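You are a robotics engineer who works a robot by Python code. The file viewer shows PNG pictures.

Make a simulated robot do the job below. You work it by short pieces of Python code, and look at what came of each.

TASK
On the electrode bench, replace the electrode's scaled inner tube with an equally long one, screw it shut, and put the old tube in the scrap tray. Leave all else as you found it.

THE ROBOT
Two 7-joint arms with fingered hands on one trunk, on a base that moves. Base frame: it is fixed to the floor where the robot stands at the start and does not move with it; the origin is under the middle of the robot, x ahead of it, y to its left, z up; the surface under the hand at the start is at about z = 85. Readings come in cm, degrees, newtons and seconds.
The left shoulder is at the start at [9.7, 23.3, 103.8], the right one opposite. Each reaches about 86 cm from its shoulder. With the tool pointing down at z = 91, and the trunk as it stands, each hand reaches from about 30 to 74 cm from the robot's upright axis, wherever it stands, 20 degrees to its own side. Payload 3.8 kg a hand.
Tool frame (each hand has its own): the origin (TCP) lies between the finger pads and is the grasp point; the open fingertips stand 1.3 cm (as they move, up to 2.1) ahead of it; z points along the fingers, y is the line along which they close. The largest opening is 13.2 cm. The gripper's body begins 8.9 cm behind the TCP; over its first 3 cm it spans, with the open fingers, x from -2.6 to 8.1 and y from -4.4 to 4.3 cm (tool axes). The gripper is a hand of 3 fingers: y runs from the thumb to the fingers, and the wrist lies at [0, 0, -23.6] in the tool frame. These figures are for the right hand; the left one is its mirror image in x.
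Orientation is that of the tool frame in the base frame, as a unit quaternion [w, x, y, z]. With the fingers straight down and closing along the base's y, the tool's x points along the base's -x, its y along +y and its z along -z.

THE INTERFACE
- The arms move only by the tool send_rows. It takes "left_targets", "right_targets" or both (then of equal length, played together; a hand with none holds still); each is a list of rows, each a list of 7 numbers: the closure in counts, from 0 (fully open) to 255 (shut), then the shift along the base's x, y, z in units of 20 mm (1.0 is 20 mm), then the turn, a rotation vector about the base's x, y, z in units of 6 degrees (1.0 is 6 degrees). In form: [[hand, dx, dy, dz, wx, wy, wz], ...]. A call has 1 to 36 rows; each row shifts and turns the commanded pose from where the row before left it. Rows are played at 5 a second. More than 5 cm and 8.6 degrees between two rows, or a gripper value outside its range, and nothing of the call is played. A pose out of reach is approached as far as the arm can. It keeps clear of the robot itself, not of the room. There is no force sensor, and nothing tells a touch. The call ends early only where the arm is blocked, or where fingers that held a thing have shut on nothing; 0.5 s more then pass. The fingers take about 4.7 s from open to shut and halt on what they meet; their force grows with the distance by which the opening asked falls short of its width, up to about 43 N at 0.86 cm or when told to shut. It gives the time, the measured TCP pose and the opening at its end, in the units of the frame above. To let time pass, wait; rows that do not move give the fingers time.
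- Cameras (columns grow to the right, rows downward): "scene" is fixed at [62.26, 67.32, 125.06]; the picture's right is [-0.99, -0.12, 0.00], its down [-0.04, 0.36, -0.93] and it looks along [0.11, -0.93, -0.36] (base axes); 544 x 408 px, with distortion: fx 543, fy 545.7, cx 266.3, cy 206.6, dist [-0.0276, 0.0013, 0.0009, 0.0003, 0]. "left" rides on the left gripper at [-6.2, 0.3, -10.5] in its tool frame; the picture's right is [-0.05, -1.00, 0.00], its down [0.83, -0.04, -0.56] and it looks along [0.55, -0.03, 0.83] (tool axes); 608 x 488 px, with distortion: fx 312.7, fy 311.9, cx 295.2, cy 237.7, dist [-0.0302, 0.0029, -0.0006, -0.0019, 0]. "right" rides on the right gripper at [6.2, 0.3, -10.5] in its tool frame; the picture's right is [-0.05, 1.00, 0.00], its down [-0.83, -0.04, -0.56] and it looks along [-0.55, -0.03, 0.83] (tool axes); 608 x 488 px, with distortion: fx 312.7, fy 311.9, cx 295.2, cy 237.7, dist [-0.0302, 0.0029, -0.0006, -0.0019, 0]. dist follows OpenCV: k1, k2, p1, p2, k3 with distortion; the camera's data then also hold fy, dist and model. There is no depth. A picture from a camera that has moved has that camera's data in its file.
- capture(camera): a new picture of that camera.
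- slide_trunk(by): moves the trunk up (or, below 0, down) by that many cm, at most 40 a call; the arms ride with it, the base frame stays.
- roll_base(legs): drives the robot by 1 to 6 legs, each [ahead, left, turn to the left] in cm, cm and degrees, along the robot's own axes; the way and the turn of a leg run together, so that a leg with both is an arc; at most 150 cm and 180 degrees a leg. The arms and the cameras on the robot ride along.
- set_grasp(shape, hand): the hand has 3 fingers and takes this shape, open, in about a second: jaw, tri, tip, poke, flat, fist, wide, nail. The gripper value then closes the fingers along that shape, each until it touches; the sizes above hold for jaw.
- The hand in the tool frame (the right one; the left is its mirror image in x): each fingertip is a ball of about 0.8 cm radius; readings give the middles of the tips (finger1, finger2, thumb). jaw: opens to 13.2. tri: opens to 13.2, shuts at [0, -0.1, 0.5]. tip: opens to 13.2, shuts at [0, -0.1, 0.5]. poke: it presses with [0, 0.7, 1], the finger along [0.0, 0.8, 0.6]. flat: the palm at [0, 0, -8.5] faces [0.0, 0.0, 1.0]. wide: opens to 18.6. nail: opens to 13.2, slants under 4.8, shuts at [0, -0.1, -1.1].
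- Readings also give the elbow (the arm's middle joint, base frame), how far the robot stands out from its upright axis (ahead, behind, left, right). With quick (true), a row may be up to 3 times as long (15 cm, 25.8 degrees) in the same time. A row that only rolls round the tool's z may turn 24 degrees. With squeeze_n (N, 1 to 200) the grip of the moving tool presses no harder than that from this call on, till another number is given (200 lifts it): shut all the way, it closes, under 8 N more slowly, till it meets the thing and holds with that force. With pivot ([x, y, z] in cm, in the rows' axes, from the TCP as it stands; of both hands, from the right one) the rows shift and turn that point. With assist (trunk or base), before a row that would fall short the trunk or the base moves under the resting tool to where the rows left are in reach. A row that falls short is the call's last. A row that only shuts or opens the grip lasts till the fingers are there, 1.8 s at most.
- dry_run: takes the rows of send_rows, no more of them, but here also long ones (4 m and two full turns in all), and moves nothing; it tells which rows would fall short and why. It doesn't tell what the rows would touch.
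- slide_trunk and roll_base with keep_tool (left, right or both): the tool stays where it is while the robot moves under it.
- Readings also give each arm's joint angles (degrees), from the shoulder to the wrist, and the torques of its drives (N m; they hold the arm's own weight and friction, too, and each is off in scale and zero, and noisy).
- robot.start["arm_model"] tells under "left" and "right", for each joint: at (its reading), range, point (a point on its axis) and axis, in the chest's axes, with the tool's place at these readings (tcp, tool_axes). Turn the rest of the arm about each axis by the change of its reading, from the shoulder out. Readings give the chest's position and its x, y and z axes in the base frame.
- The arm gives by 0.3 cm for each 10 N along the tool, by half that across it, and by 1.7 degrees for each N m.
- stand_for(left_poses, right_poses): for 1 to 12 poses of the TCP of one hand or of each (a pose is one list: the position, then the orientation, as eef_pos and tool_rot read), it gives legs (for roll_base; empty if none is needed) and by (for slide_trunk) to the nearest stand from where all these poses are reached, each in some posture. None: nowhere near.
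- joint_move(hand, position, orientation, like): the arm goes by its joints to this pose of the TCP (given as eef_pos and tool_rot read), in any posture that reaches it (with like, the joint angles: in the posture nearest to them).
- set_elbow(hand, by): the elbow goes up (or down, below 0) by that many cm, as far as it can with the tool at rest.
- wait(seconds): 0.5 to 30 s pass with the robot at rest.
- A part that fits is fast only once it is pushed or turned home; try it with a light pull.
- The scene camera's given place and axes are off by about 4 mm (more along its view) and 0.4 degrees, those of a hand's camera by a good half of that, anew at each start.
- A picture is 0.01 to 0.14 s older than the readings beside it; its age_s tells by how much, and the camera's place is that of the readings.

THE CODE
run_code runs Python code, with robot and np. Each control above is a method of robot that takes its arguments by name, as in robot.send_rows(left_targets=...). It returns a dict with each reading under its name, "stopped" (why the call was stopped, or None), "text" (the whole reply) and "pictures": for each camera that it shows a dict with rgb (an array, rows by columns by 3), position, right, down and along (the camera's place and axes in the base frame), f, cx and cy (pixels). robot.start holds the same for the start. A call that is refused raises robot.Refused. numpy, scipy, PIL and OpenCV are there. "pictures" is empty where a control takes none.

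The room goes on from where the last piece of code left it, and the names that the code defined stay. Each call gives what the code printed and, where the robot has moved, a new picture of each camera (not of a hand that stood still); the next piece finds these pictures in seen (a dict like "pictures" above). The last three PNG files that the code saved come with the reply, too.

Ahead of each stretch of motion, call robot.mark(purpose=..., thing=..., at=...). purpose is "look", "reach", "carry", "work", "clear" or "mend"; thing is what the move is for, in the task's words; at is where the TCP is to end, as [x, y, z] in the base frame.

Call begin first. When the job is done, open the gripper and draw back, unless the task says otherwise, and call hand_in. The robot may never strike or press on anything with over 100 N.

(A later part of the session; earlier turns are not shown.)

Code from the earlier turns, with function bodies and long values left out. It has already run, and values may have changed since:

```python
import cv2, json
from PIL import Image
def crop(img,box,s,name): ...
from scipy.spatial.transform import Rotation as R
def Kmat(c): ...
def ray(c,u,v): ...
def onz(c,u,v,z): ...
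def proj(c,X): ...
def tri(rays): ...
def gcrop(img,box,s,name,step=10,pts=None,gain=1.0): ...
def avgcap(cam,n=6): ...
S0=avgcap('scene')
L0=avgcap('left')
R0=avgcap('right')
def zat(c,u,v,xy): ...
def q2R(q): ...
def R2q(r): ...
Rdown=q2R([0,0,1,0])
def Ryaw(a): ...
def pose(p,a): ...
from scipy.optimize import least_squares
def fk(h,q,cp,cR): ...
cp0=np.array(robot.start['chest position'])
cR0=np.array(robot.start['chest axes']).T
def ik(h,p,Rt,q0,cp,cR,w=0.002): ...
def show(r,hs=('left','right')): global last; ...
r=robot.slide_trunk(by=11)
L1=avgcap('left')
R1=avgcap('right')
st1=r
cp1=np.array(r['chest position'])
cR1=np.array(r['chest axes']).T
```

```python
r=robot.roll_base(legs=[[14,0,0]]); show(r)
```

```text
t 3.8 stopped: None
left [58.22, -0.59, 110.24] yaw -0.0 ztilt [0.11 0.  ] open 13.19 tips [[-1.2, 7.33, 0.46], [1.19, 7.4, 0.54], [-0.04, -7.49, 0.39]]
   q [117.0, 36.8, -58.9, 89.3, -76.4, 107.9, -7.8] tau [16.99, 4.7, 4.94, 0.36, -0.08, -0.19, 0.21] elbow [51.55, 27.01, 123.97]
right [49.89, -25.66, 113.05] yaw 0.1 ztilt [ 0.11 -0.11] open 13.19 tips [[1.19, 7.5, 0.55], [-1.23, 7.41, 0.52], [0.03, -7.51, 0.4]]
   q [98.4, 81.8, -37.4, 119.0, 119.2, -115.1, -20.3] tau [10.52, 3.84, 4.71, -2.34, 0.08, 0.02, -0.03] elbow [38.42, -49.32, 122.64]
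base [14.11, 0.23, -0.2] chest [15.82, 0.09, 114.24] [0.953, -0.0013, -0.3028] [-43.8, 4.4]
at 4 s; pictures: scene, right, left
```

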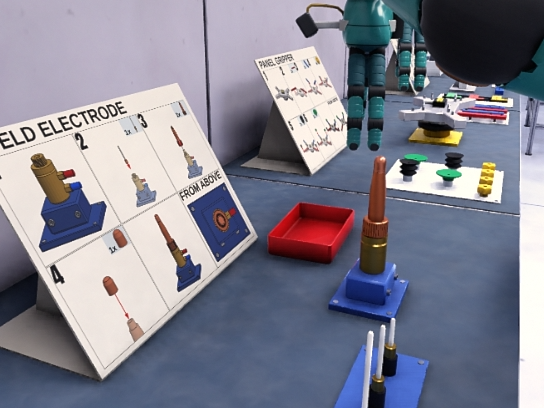

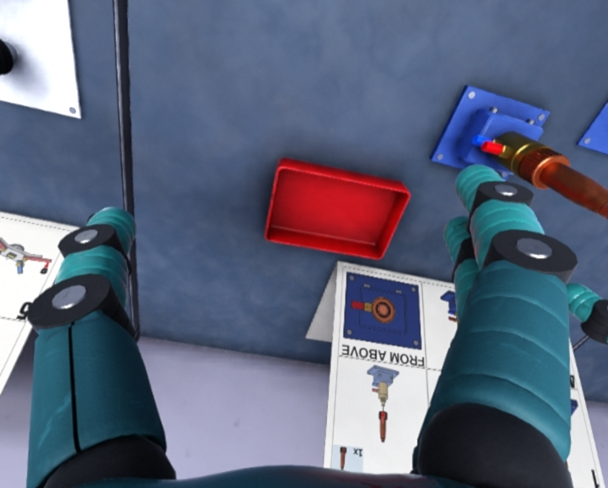

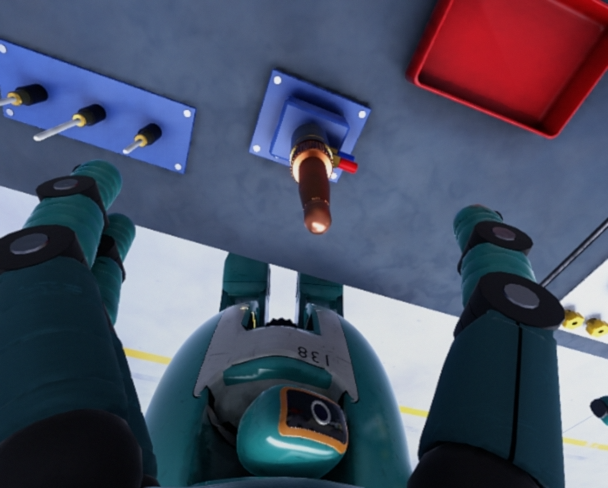

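```python
S2=avgcap('scene'); L2=avgcap('left'); R2=avgcap('right'); st2=r
gcrop(L2['rgb'],(235,55,385,245),6,'a.png',gain=1.3)
gcrop(R2['rgb'],(420,75,608,230),6,'b.png',gain=1.2)
gcrop(L2['rgb'],(0,30,210,185),6,'c.png',gain=1.3)
```

```text
at 4 s; pictures: a.png, b.png, c.png
```

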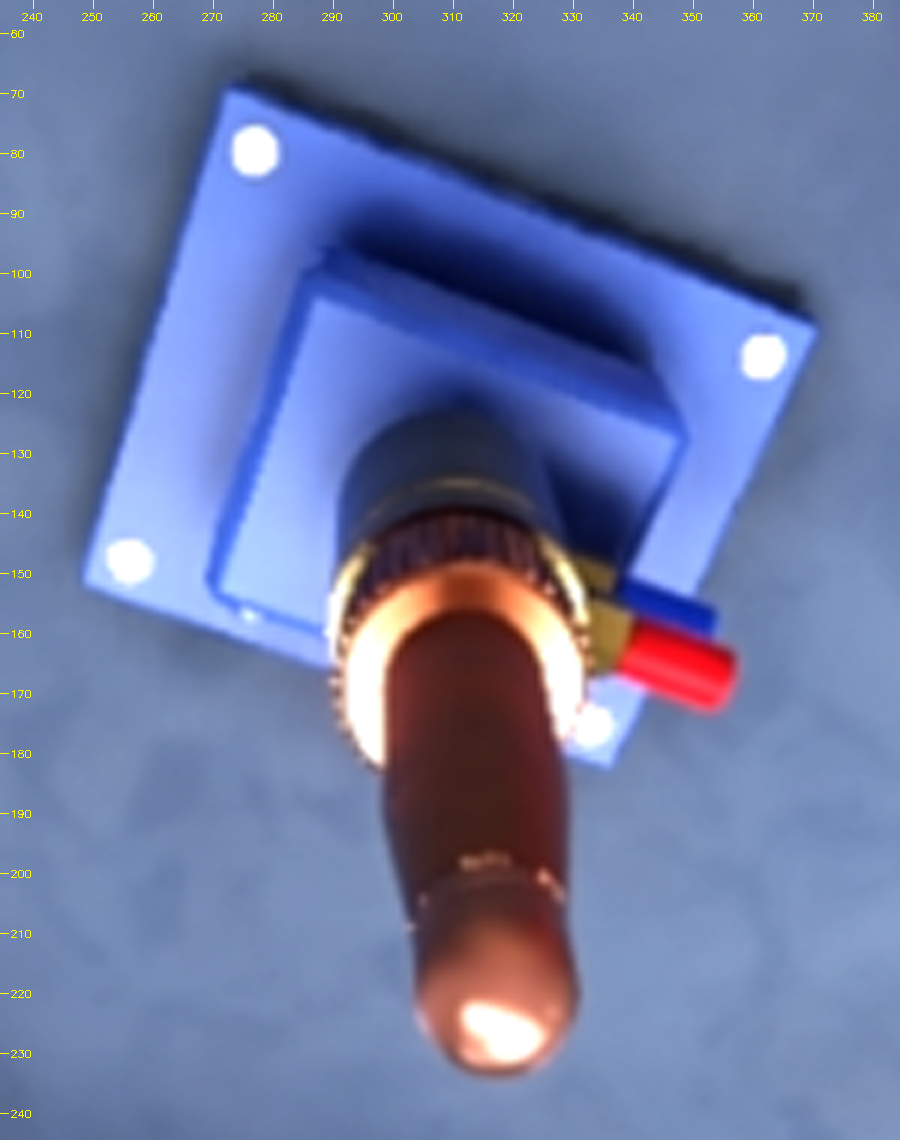

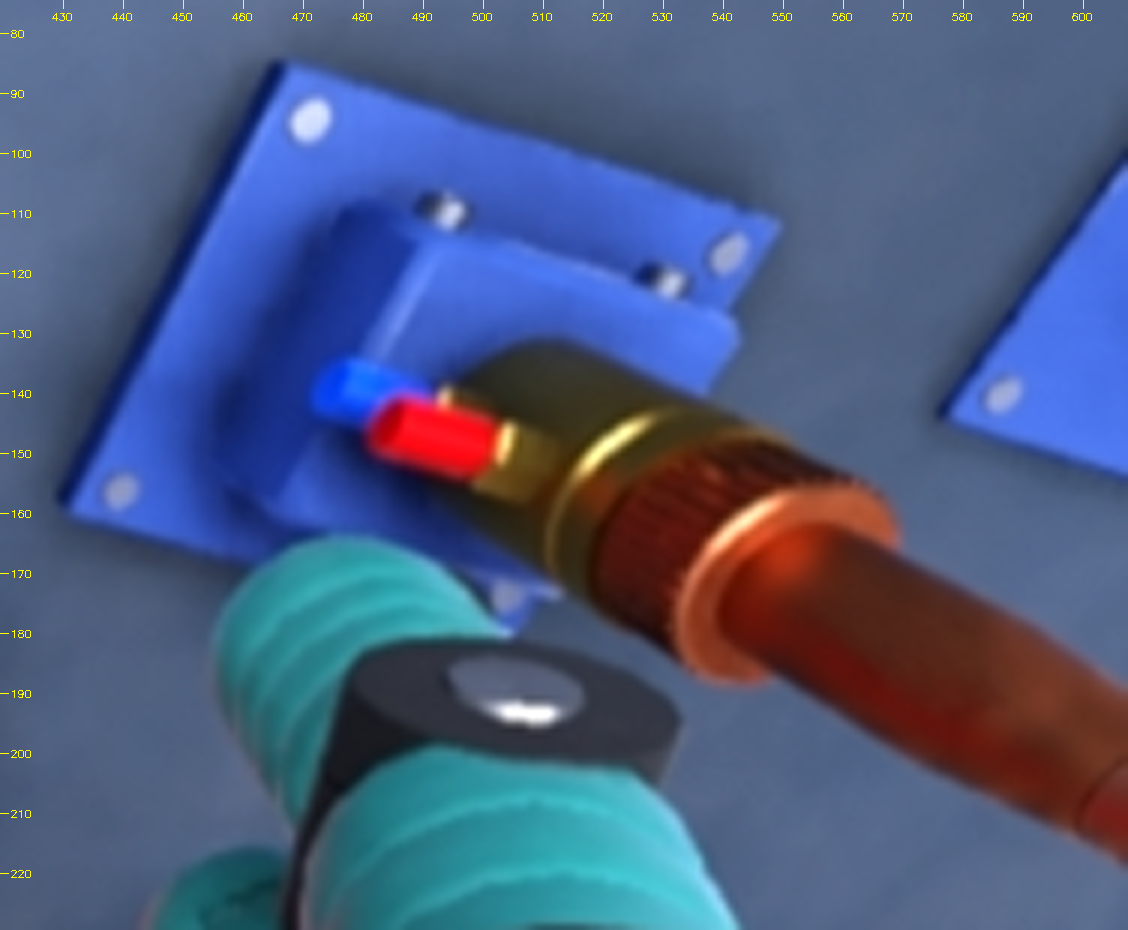

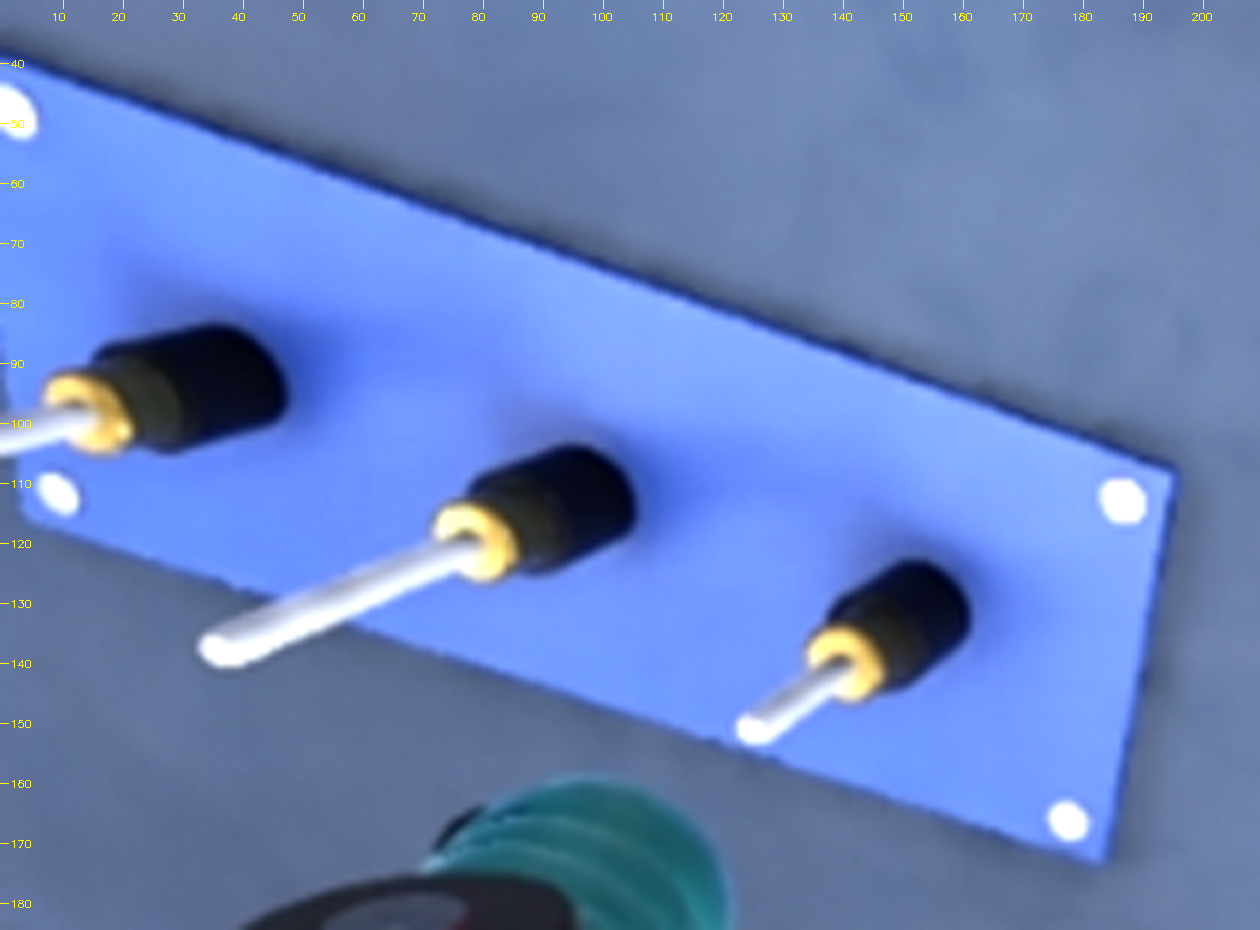

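```python
VIEWS={'S':('scene',S0),'L0':('left',L0),'L1':('left',L1),'L2':('left',L2),'R0':('right',R0),'R1':('right',R1),'R2':('right',R2)}
def cen(c,u,v,rad=6):
    im=c['f32'] if 'f32' in c else c['rgb'].astype(float)
    for it in range(3):
        x0,y0=int(round(u)),int(round(v)); 
        ys,xs=np.mgrid[max(0,y0-rad):min(im.shape[0],y0+rad+1),max(0,x0-rad):min(im.shape[1],x0+rad+1)]
        p=im[ys,xs]; s=p[...,0]/(p[...,2]+1)
        m=(xs-u)**2+(ys-v)**2<=rad**2
        lo=np.percentile(s[m],15);hi=np.percentile(s[(xs-u)**2+(ys-v)**2<=4],50)
        w=np.clip((s-lo)/(hi-lo)-0.25,0,0.5)*m
        u,v=(w*xs).sum()/w.sum(),(w*ys).sum()/w.sum()
    return float(u),float(v)
OBS=[]
def ob(l,vw,u,v,s=0.4): OBS.append((l,vw,u,v,s))
for l,d in dict(eA=dict(S=(402,281),L0=(377.2,34.3),L2=(333.3,175.5),R2=(471.2,94.6)),
 eB=dict(S=(388.8,312.5),L2=(256.2,148),R2=(541,116.8)),eC=dict(S=(335.2,301),L2=(277,79.6),R2=(504,173.7)),
 eD=dict(L2=(361.8,113.8),R2=(439.7,156.4),R0=(450,301.5)),rA=dict(S=(420.5,361.7),L0=(91.5,19.2),L2=(177.6,166.2)),
 rD=dict(L2=(186.6,113),R2=(586.7,140.4),R0=(601.5,284)),
 c1=dict(S=(390.3,345.5),L2=(140.4,140.2)),c2=dict(S=(378,377.5),L2=(78.6,119.7)),
 t1=dict(S=(392.7,319),L2=(125.3,151)),t2=dict(S=(382.6,326),L2=(36.8,137.7)),
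 nut=dict(S=(375.5,218.7),L2=(311.6,168),R2=(551,171.7)),cap=dict(S=(379.8,161),L2=(317.5,220.8))).items():
    for vw,(u,v) in d.items(): ob(l,vw,u,v,0.4 if l[0] in 'er' else 0.7)
a=cen(L1,353.5,34,5);b=cen(L1,155,23,6);print(a,b);ob('eA','L1',*a);ob('rA','L1',*b)
def adj(c,m,n=np.zeros(6)):
    M=np.array([c['right'],c['down'],c['along']]).T
    U,_,Vt=np.linalg.svd(M);M=U@Vt
    p=np.array(c['position'])+M@m[:3]+n[:3]
    M2=R.from_rotvec(np.radians(n[3:])).as_matrix()@M@R.from_rotvec(np.radians(m[3:])).as_matrix()
    d=dict(c);d['position']=p;d['right'],d['down'],d['along']=M2.T;return d
def BA(verbose=True):
    global MO,LM,CV
    ls=sorted({o[0] for o in OBS if sum(1 for p in OBS if p[0]==o[0])>1}); vs=list(VIEWS); cams=['scene','left','right']
    obs=[o for o in OBS if o[0] in ls]
    X0=[tri([ray(VIEWS[o[1]][1],o[2],o[3]) for o in obs if o[0]==l])[0] for l in ls]
    def un(x):
        mo={c:x[6*i:6*i+6] for i,c in enumerate(cams)}
        no={v:x[18+6*i:24+6*i] for i,v in enumerate(vs)}
        k=18+6*len(vs); lm={l:x[k+3*i:k+3*i+3] for i,l in enumerate(ls)}
        return mo,no,lm
    def f(x):
        mo,no,lm=un(x);res=[]
        for v in vs:
            oo=[o for o in obs if o[1]==v]
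            if not oo: continue
            c=adj(VIEWS[v][1],mo[VIEWS[v][0]],no[v])
            res+=list(((proj(c,[lm[o[0]] for o in oo])-[[o[2],o[3]] for o in oo])/np.array([[o[4]] for o in oo])).ravel())
        res+=list(mo['scene']/[.3,.3,.6,.3,.3,.3])+list(mo['left']/[.15,.15,.25,.17,.17,.17])+list(mo['right']/[.15,.15,.25,.17,.17,.17])
        for v in vs: res+=list(no[v]/(1e-3 if VIEWS[v][0]=='scene' else np.array([.04,.04,.04,.08,.08,.08])))
        return np.array(res)
    s=least_squares(f,np.r_[np.zeros(18+6*len(vs)),np.ravel(X0)])
    MO,no,LM=un(s.x); CV={v:adj(VIEWS[v][1],MO[VIEWS[v][0]],no[v]) for v in vs}
    sd=np.sqrt(np.diag(np.linalg.inv(s.jac.T@s.jac)));_,_,sl=un(sd)
    if verbose:
        print('cost',s.cost,MO)
        for l in ls: print(l,LM[l],sl[l],{o[1]:np.round(proj(CV[o[1]],LM[l])[0]-[o[2],o[3]],1).tolist() for o in obs if o[0]==l})
BA()
print((LM['eA']+LM['eB']+LM['eC']+LM['eD'])/4)
```

```text
(352.0108808000548, 33.79653083547423) (155.1286954757914, 22.99689699478968)
cost 4.513173668111612 {'scene': array([0.01, 0.01, 0.04, 0.08, 0.08, 0.  ]), 'left': array([ 0.12, -0.08,  0.1 ,  0.05,  0.04, -0.02]), 'right': array([ 0.11, -0.  , -0.26,  0.01,  0.14,  0.03])}
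c1 [54.28 14.89 88.71] [0.15 0.16 0.19] {'S': [-0.1, 0.0], 'L2': [0.0, 0.1]}
c2 [56.07 20.64 88.72] [0.15 0.17 0.19] {'S': [-0.1, 0.0], 'L2': [0.0, 0.1]}
cap [ 55.31  -2.18 105.12] [0.14 0.13 0.19] {'S': [0.2, -0.1], 'L2': [-0.0, -0.1]}
eA [50.39 -5.6  85.92] [0.14 0.13 0.19] {'S': [-0.0, -0.1], 'L0': [0.1, -0.0], 'L2': [-0.1, -0.3], 'R2': [0.1, -0.2], 'L1': [-0.0, 0.2]}
eB [53.15  3.4  85.92] [0.14 0.14 0.19] {'S': [-0.0, -0.0], 'L2': [-0.0, 0.0], 'R2': [-0.0, -0.0]}
eC [60.23  1.2  85.88] [0.14 0.14 0.19] {'S': [0.1, 0.1], 'L2': [0.0, -0.0], 'R2': [0.0, 0.1]}
eD [57.46 -7.81 85.99] [0.14 0.13 0.18] {'L2': [0.0, -0.1], 'R2': [0.1, -0.1], 'R0': [-0.0, 0.0]}
nut [55.32 -2.17 96.98] [0.14 0.13 0.17] {'S': [-0.1, 0.2], 'L2': [-0.2, 0.3], 'R2': [-0.2, 0.3]}
rA [50.29 12.78 85.28] [0.14 0.15 0.18] {'S': [-0.0, 0.0], 'L0': [0.0, -0.0], 'L2': [0.0, 0.1], 'L1': [-0.0, 0.0]}
rD [56.42 10.88 85.31] [0.15 0.16 0.21] {'L2': [0.0, 0.0], 'R2': [-0.1, 0.1], 'R0': [0.1, -0.1]}
t1 [54.29 14.87 92.15] [0.14 0.16 0.18] {'S': [0.0, -0.0], 'L2': [-0.0, -0.0]}
t2 [56.07 20.57 94.86] [0.14 0.17 0.17] {'S': [0.0, -0.0], 'L2': [-0.0, -0.0]}
[55.31 -2.21 85.93]
at 4 s; pictures: none, as the robot has not moved
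```

```python
def cnt(op): return float(np.clip(255*(1-op/13.2),0,255))
def cur(h): return np.array(last[h+'_eef_pos'],float),q2R(last[h+'_tool_rot'])
def yawof(Rm):
    M=Rm.as_matrix(); return np.degrees(np.arctan2(-M[0,1],M[1,1]))
def mkrows(ps,yaws,gs):
    rows=[]
    for i in range(1,len(ps)):
        d=(np.array(ps[i])-np.array(ps[i-1]))/2
        rows.append([float(gs[i]),*map(float,d),0.,0.,float((yaws[i]-yaws[i-1])/6)])
    return rows
def ss(t): t=np.clip(t,0,1); return t*t*(3-2*t)
E=np.array([55.31,-2.19])
p0,_=cur('left'); N=18; t=np.linspace(0,1,N+1)
ps=np.c_[p0[0]+(E[0]-p0[0])*ss(t/0.5),p0[1]+(E[1]-p0[1])*ss(t/0.5),p0[2]+(100.5-p0[2])*ss((t-0.15)/0.85)]
rows=mkrows(ps,-150*t,cnt(6.0)*t)
d=robot.dry_run(left_targets=rows);print(d['text'])
if 'fall short' not in d['text'] or 'no row' in d['text']:
    robot.mark(purpose='reach',thing="electrode's screwed shank",at=[55.31,-2.19,97.6])
    r=robot.send_rows(left_targets=rows);show(r)
```

```text
every row is in reach
left fingertips at the last pose, as now bent (base frame): [[57.9, -9.2, 100.0], [60.0, -8.0, 100.0], [51.5, 4.3, 100.1]]
t 7.9 stopped: None
left [55.25, -2.1, 100.59] yaw -149.8 ztilt [-0.03  0.11] open 5.48 tips [[-1.17, 3.59, 0.43], [1.21, 3.48, 0.52], [0.02, -3.48, 0.34]]
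   q [110.0, 35.7, -65.9, 100.8, -81.8, 97.7, -150.0] tau [16.55, 3.29, 5.77, 1.05, -0.05, -0.12, 0.18] elbow [52.31, 27.34, 119.91]
right [49.83, -25.54, 113.05] yaw 0.1 ztilt [ 0.11 -0.11] open 13.19 tips [[1.19, 7.5, 0.55], [-1.23, 7.41, 0.52], [0.03, -7.51, 0.4]]
   q [98.3, 81.8, -37.5, 119.0, 119.1, -115.0, -20.3] tau [10.74, 3.96, 4.73, -2.44, 0.12, -0.03, -0.01] elbow [38.53, -49.22, 122.69]
base [14.13, 0.24, -0.2] chest [15.87, 0.1, 114.29] [0.9534, -0.0013, -0.3019] [-43.8, 4.4]
at 8 s; pictures: scene, left
```

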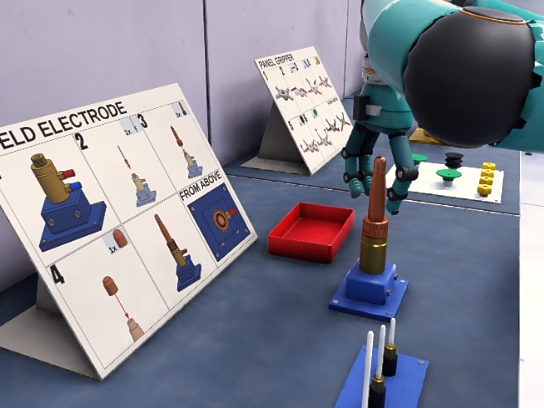

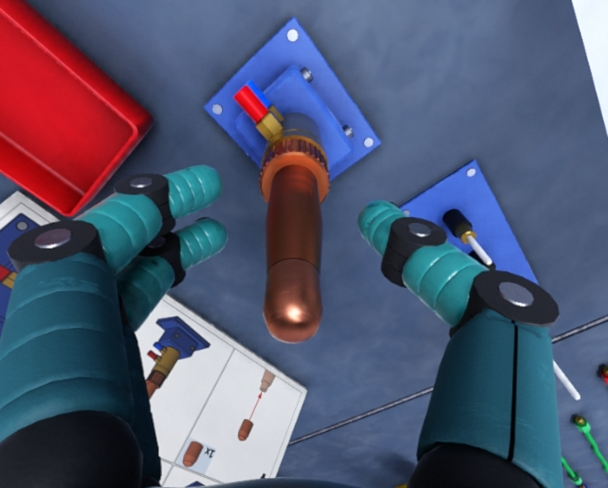

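```python
S3=avgcap('scene'); L3=avgcap('left'); R3=avgcap('right'); st3=r
VIEWS['L3']=('left',L3)
for l,(u,v) in dict(eA=(292.5,35),eB=(368.5,143),eD=(217.5,109),rA=(471,172.5)).items():
    a=cen(L3,u,v,8);print(l,a);ob(l,'L3',*a)
BA()
p,Rm=cur('left')
Sc=adj(S3,MO['scene'])
pts=proj(Sc,[p+Rm.apply([0,0,-8.5]),p+Rm.apply([0,0,-8.9]),p]+[p+Rm.apply(x) for x in last['left_fingertips']])
gcrop(S3['rgb'],(330,90,430,250),8,'a.png',pts=pts,gain=1.6)
gcrop(L3['rgb'],(200,60,400,360),4,'b.png',gain=1.2)
gcrop(L3['rgb'],(420,180,608,420),5,'c.png',gain=1.2)
```

```text
eA (292.2078991577137, 34.86870880170131)
eB (368.21932158851394, 141.8568878866058)
eD (216.82639527329584, 108.73734390732142)
rA (470.7194217817991, 172.01570716576668)
cost 5.792951312407535 {'scene': array([ 0.06, -0.01,  0.01,  0.04,  0.09, -0.02]), 'left': array([ 0.12, -0.03,  0.17,  0.05, -0.05, -0.06]), 'right': array([ 0.14, -0.03, -0.28,  0.03,  0.17,  0.02])}
c1 [54.21 14.93 88.72] [0.07 0.09 0.19] {'S': [-0.1, 0.0], 'L2': [0.0, 0.1]}
c2 [56.   20.68 88.74] [0.08 0.11 0.19] {'S': [-0.1, 0.0], 'L2': [0.0, 0.1]}
cap [ 55.25  -2.16 105.11] [0.08 0.06 0.19] {'S': [0.2, -0.1], 'L2': [-0.0, -0.1]}
eA [50.31 -5.56 85.91] [0.04 0.04 0.19] {'S': [-0.0, -0.1], 'L0': [0.2, -0.1], 'L2': [-0.0, -0.3], 'R2': [0.0, -0.2], 'L1': [0.0, 0.1], 'L3': [0.2, 0.1]}
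eB [53.08  3.44 85.92] [0.04 0.05 0.18] {'S': [-0.1, -0.0], 'L2': [-0.0, 0.0], 'R2': [-0.0, 0.0], 'L3': [0.0, -0.0]}
eC [60.16  1.24 85.88] [0.05 0.05 0.19] {'S': [0.1, 0.1], 'L2': [0.0, -0.0], 'R2': [0.0, 0.1]}
eD [57.4  -7.76 85.99] [0.05 0.04 0.18] {'L2': [0.0, -0.1], 'R2': [0.1, -0.1], 'R0': [0.0, 0.0], 'L3': [-0.0, -0.1]}
nut [55.26 -2.14 96.98] [0.06 0.06 0.17] {'S': [-0.1, 0.1], 'L2': [-0.2, 0.4], 'R2': [-0.2, 0.2]}
rA [50.21 12.83 85.3 ] [0.05 0.07 0.18] {'S': [0.0, -0.0], 'L0': [-0.1, 0.0], 'L2': [-0.0, 0.1], 'L1': [-0.1, 0.1], 'L3': [-0.3, -0.0]}
rD [56.34 10.93 85.31] [0.06 0.08 0.2 ] {'L2': [0.0, 0.0], 'R2': [-0.1, 0.1], 'R0': [0.1, -0.1]}
t1 [54.22 14.9  92.16] [0.07 0.09 0.18] {'S': [0.0, -0.0], 'L2': [-0.0, -0.0]}
t2 [56.   20.6  94.87] [0.07 0.11 0.17] {'S': [0.0, -0.0], 'L2': [-0.0, -0.0]}
at 8 s; pictures: a.png, b.png, c.png
```

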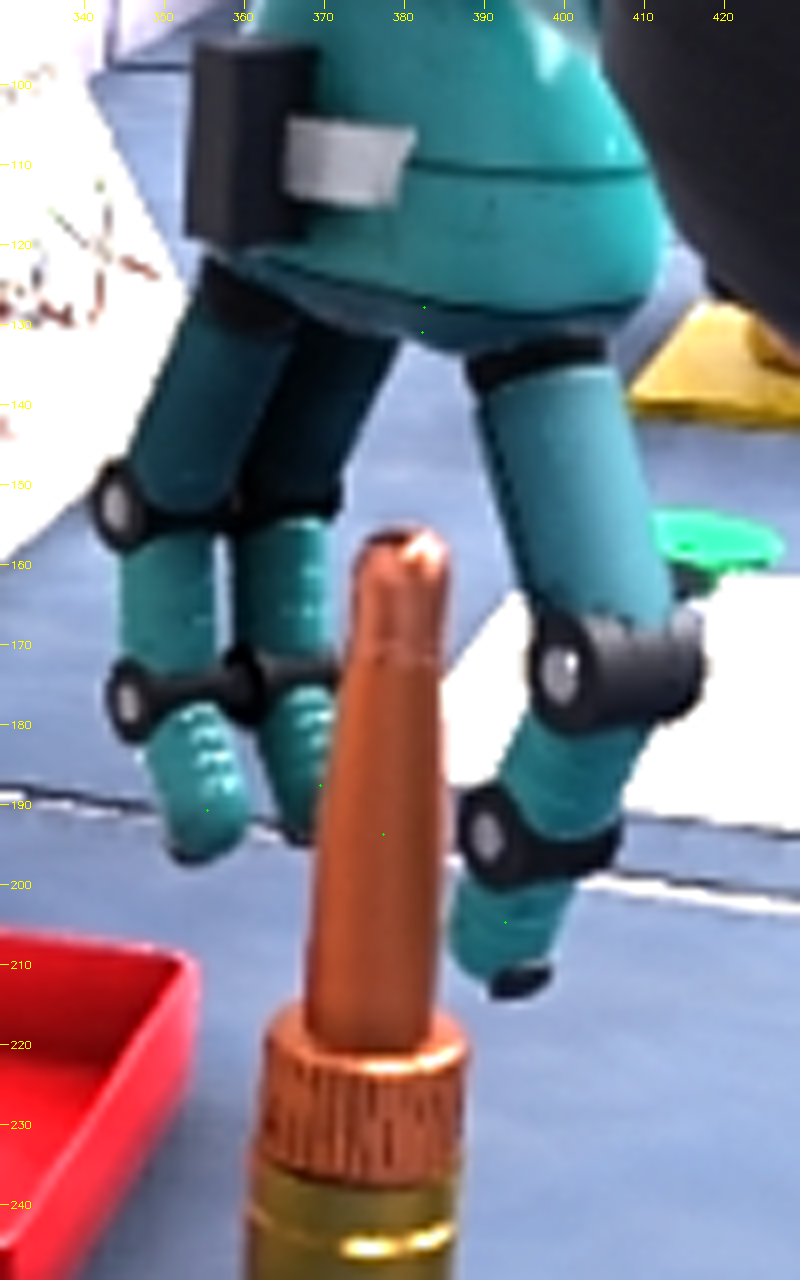

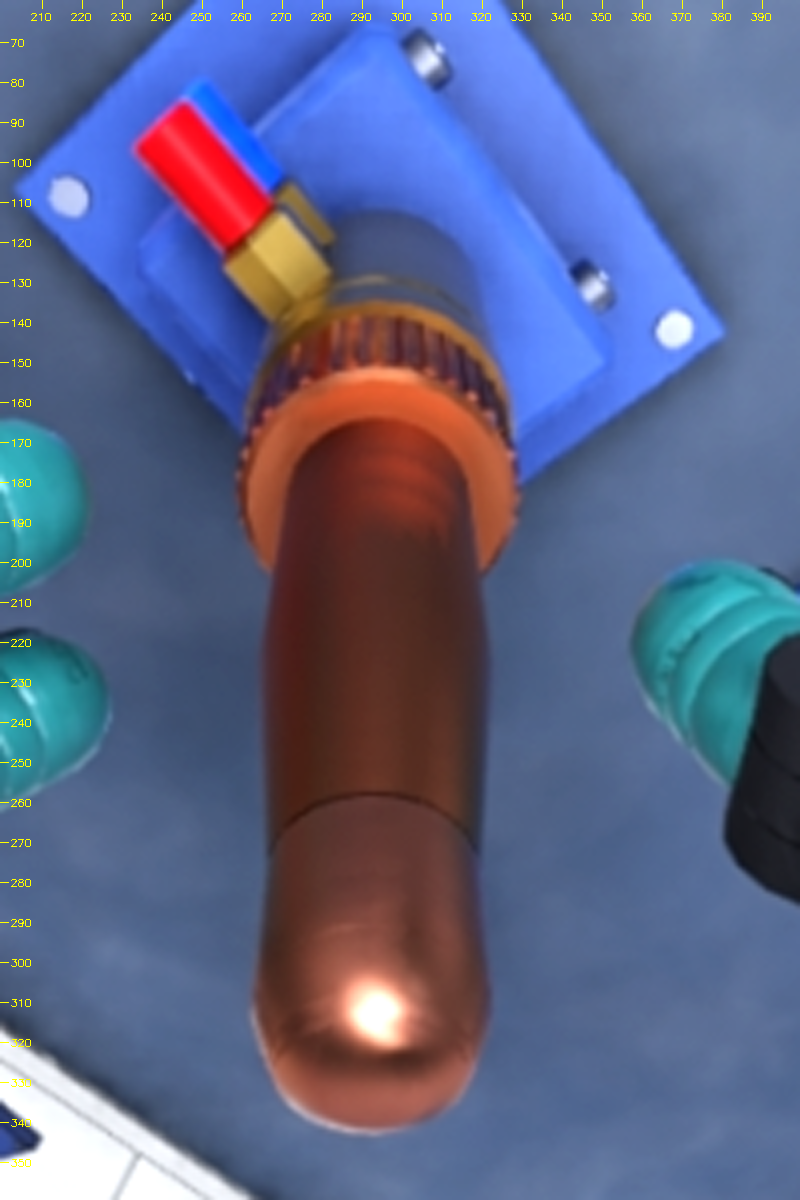

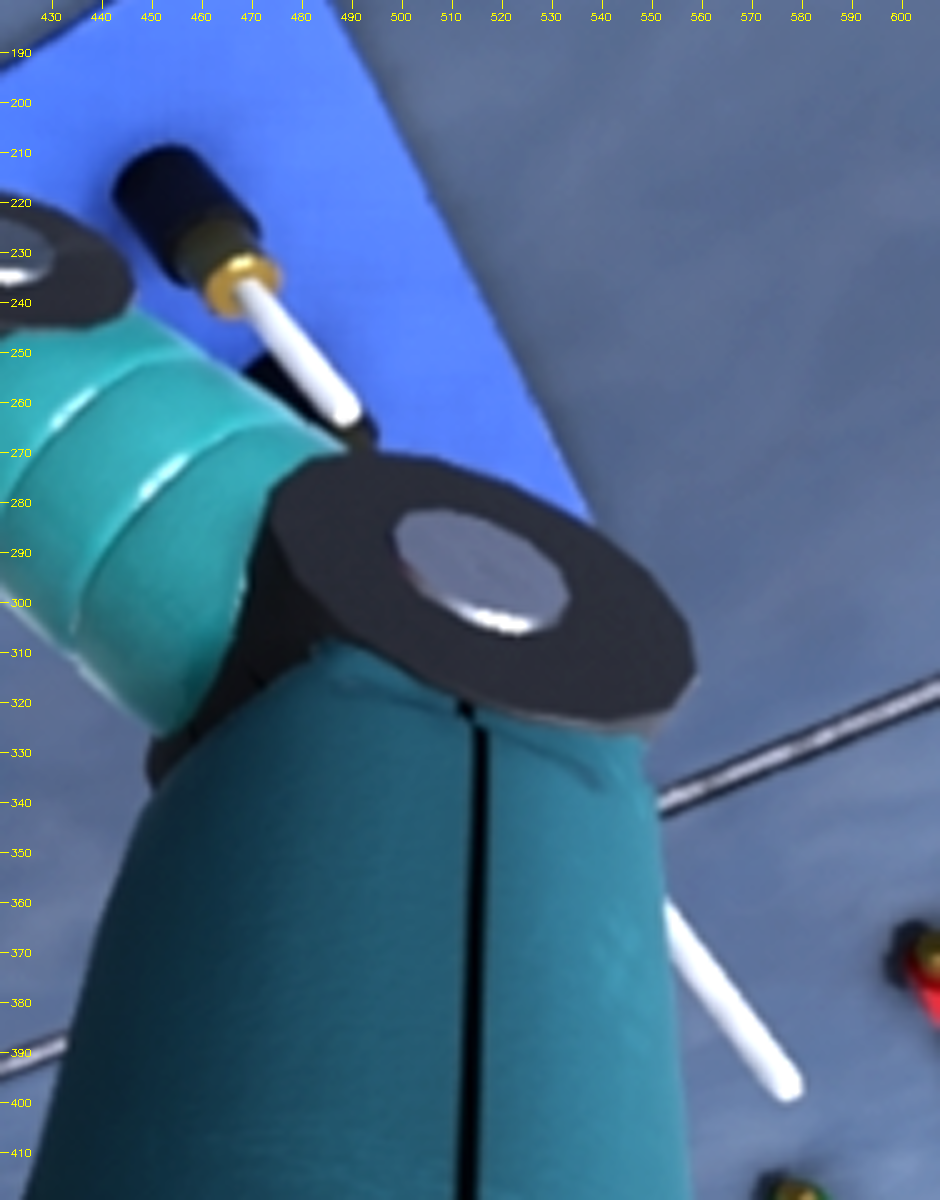

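```python
ob('c1','L3',468.2,236.7,0.7);ob('t1','L3',488.8,261.8,0.7)
E=np.array([55.24,-2.17])
N=4;t=np.linspace(0,1,N+1)
ps=np.outer(ss(t),[-0.02,-0.04,-2.05])
rows=mkrows(ps,-15*t,cnt(6.0)+(cnt(3.6)-cnt(6.0))*t)+[[255,0,0,0,0,0,0]]*2
r=robot.send_rows(left_targets=rows);show(r,['left'])
S4=avgcap('scene'); L4=avgcap('left'); R4=avgcap('right'); st4=r
gcrop(L4['rgb'],(200,100,400,400),4,'b.png',gain=1.2)
gcrop(R4['rgb'],(420,75,608,230),6,'a.png',gain=1.2)
```

```text
t 10.8 stopped: None
left [55.16, -2.25, 98.43] yaw -164.4 ztilt [ 0.43 -0.63] open 1.6 tips [[-1.19, 1.42, 0.61], [1.17, 1.52, 0.58], [-0.02, -1.79, 0.23]]
   q [107.5, 35.4, -66.2, 102.2, -84.5, 96.2, -163.9] tau [15.43, 4.45, 5.34, 1.18, -0.13, 0.37, 0.06] elbow [52.57, 27.3, 118.31]
base [14.13, 0.23, -0.2] chest [15.87, 0.09, 114.29] [0.9533, -0.0012, -0.3019] [-43.8, 4.4]
at 11 s; pictures: scene, left, b.png, a.png
```

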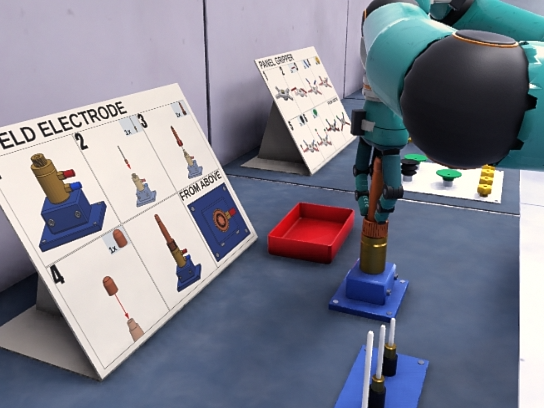

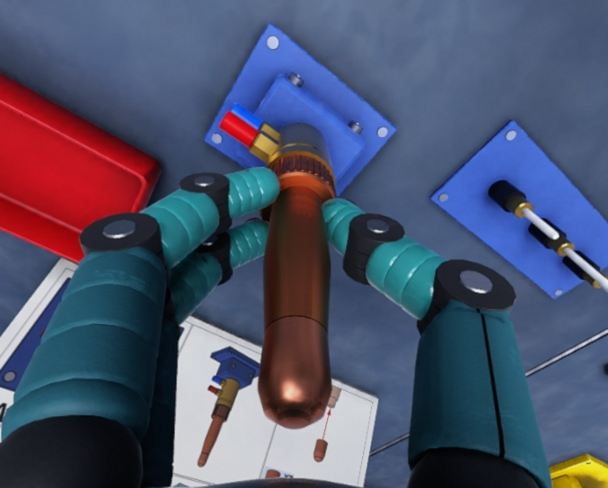

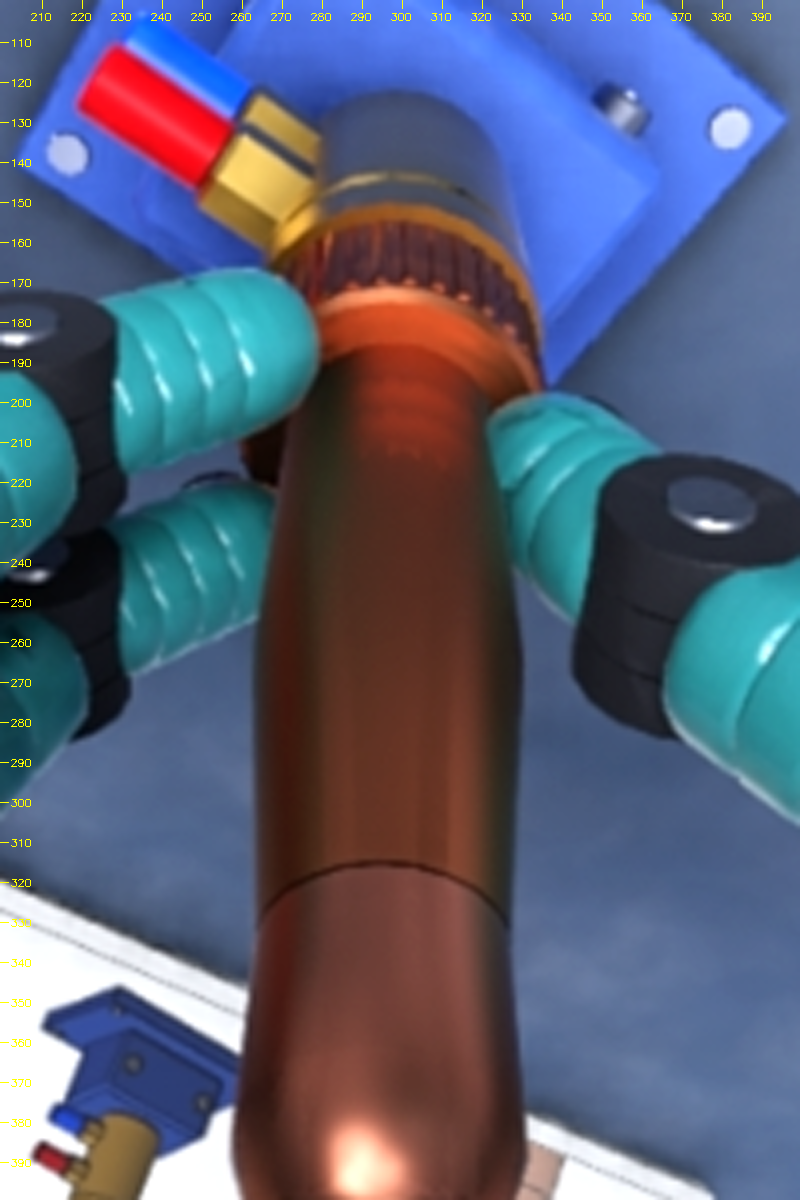

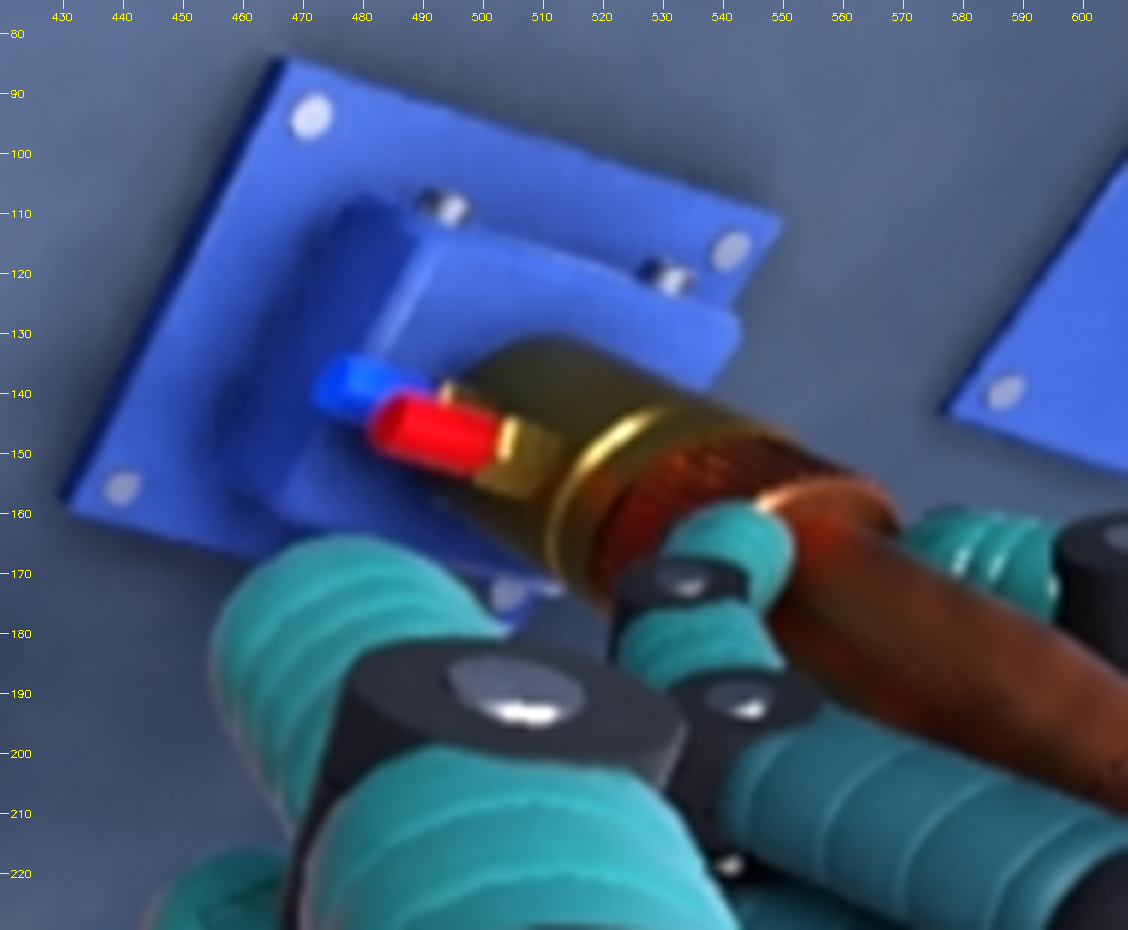

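```python
robot.mark(purpose='work',thing="electrode's screwed shank (unscrew)",at=[55.24,-2.17,98.7])
def turnrows(angs,pitch,g=255): return [[g,0,0,a/360*pitch/2,0,0,a/6] for a in angs]
try:
    r=robot.send_rows(left_targets=turnrows([6,10,16,20,20,18],0.25))
except robot.Refused as e:
    print('refused',e); r=robot.send_rows(left_targets=turnrows([6,10,16,20,20,18],0))
show(r,['left'])
S5=avgcap('scene'); L5=avgcap('left'); R5=avgcap('right'); st5=r
gcrop(L5['rgb'],(200,100,400,400),4,'b.png',gain=1.2)
gcrop(R5['rgb'],(420,75,608,230),6,'a.png',gain=1.2)
```

```text
t 12.5 stopped: None
left [55.51, -2.39, 98.52] yaw -74.9 ztilt [1.12 0.15] open 1.64 tips [[-1.25, 1.29, 0.61], [1.19, 1.62, 0.62], [0.02, -1.69, 0.35]]
   q [110.5, 36.0, -70.1, 101.9, -82.9, 93.5, -74.6] tau [15.91, 3.85, 5.06, 1.45, 1.14, 0.42, 0.2] elbow [52.43, 27.15, 120.23]
base [14.14, 0.23, -0.2] chest [15.83, -0.07, 114.21] [0.9537, -0.0012, -0.3009] [-43.8, 4.4]
at 12 s; pictures: scene, left, b.png, a.png
```

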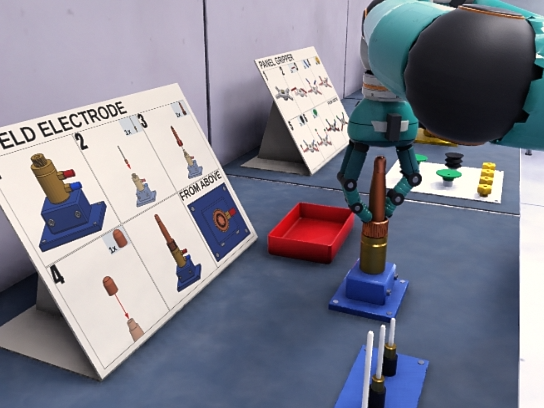

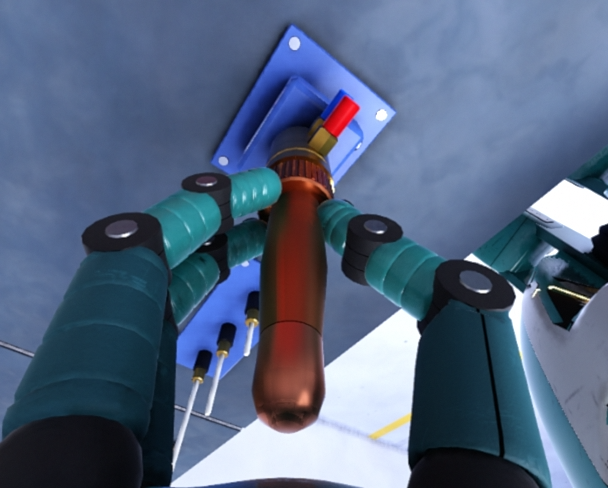

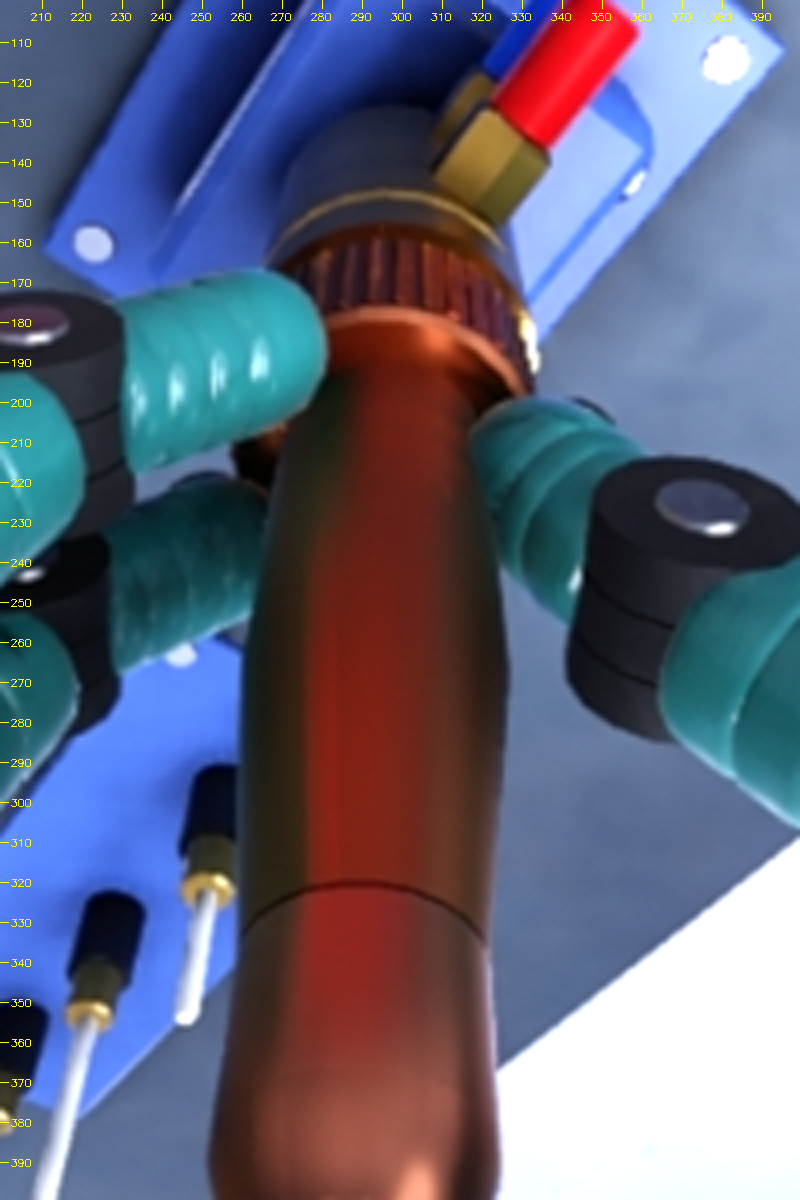

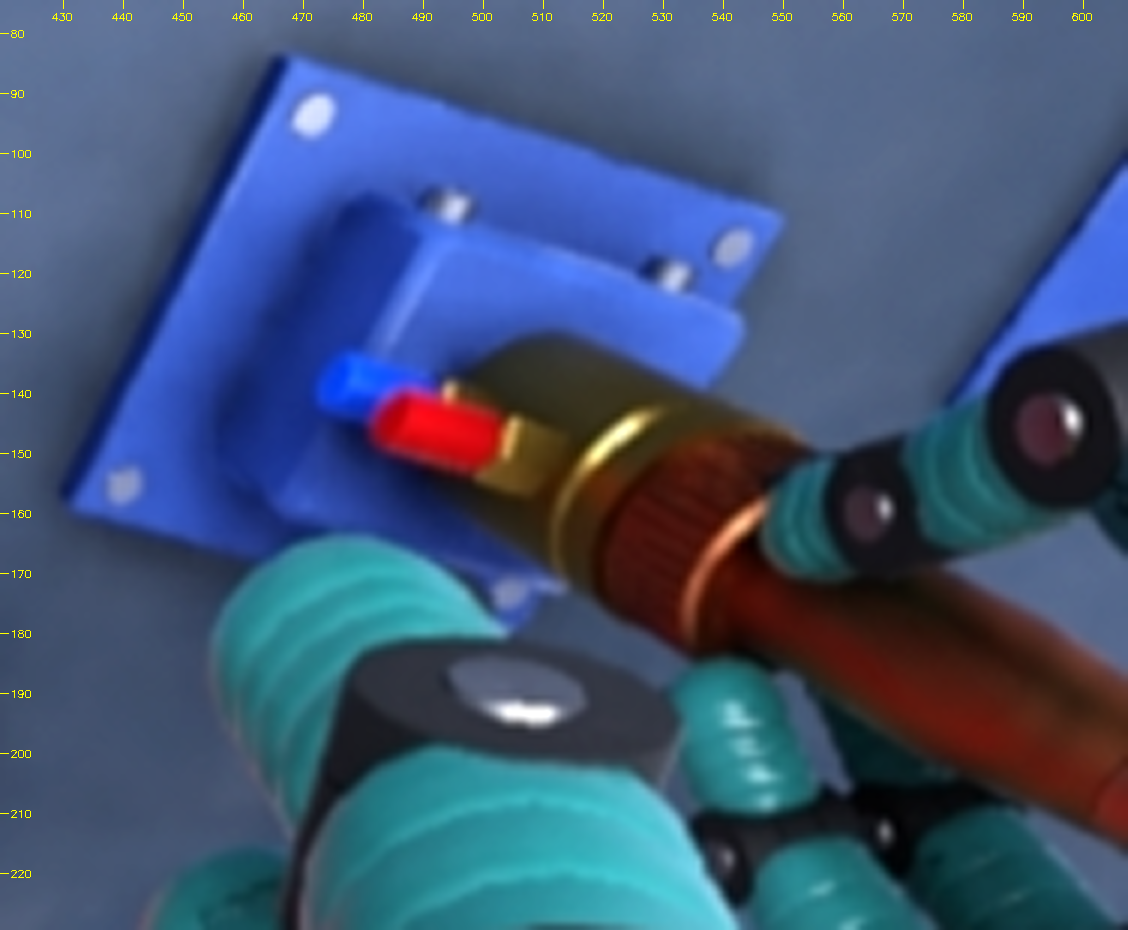

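```python
def strip(cs,box,s,name,gain=1.3):
    x0,y0,x1,y1=box
    ims=[cv2.resize(np.clip(c['f32'][y0:y1,x0:x1]*gain,0,255).astype(np.uint8),None,fx=s,fy=s,interpolation=cv2.INTER_CUBIC) for c in cs]
    Image.fromarray(np.hstack(ims)).save(name)
strip([S3,S4,S5],(355,148,395,255),10,'a.png')
for c in (S0,S3,S4,S5):
    f=c['f32']; print('top',(f[151:161,379:382,0]-f[151:161,379:382,2]).mean(1).round(0)); print('  bot',(f[232:242,370:380,0]-f[232:242,370:380,1]).mean(1).round(0),f[232:242,370:380,1].mean(1).round(0))
gcrop(L5['rgb'],(160,270,290,488),5,'c.png',gain=1.2)
```

```text
top [-39. -40. -39. -28.   1.  42.  73.  74.  77.  95.]
  bot [52. 53. 52. 51. 46. 36. 25. 18. 15. 14.] [45. 44. 43. 44. 45. 35. 33. 52. 57. 56.]
top [-39. -40. -40. -32. -12.  19.  49.  73.  84.  82.]
  bot [50. 50. 50. 49. 44. 34. 23. 16. 13. 13.] [42. 42. 41. 42. 43. 31. 29. 49. 53. 53.]
top [-6. -6. -6. -5. -4. -1.  5. 15. 25. 31.]
  bot [47. 46. 46. 44. 39. 30. 20. 14. 13. 12.] [39. 38. 36. 37. 39. 27. 23. 47. 51. 52.]
top [-39. -41. -39. -29.  -9.  14.  29.  37.  46.  56.]
  bot [48. 48. 48. 46. 40. 31. 21. 16. 14. 14.] [41. 40. 40. 41. 40. 29. 26. 51. 55. 54.]
at 12 s; pictures: a.png, c.png
```

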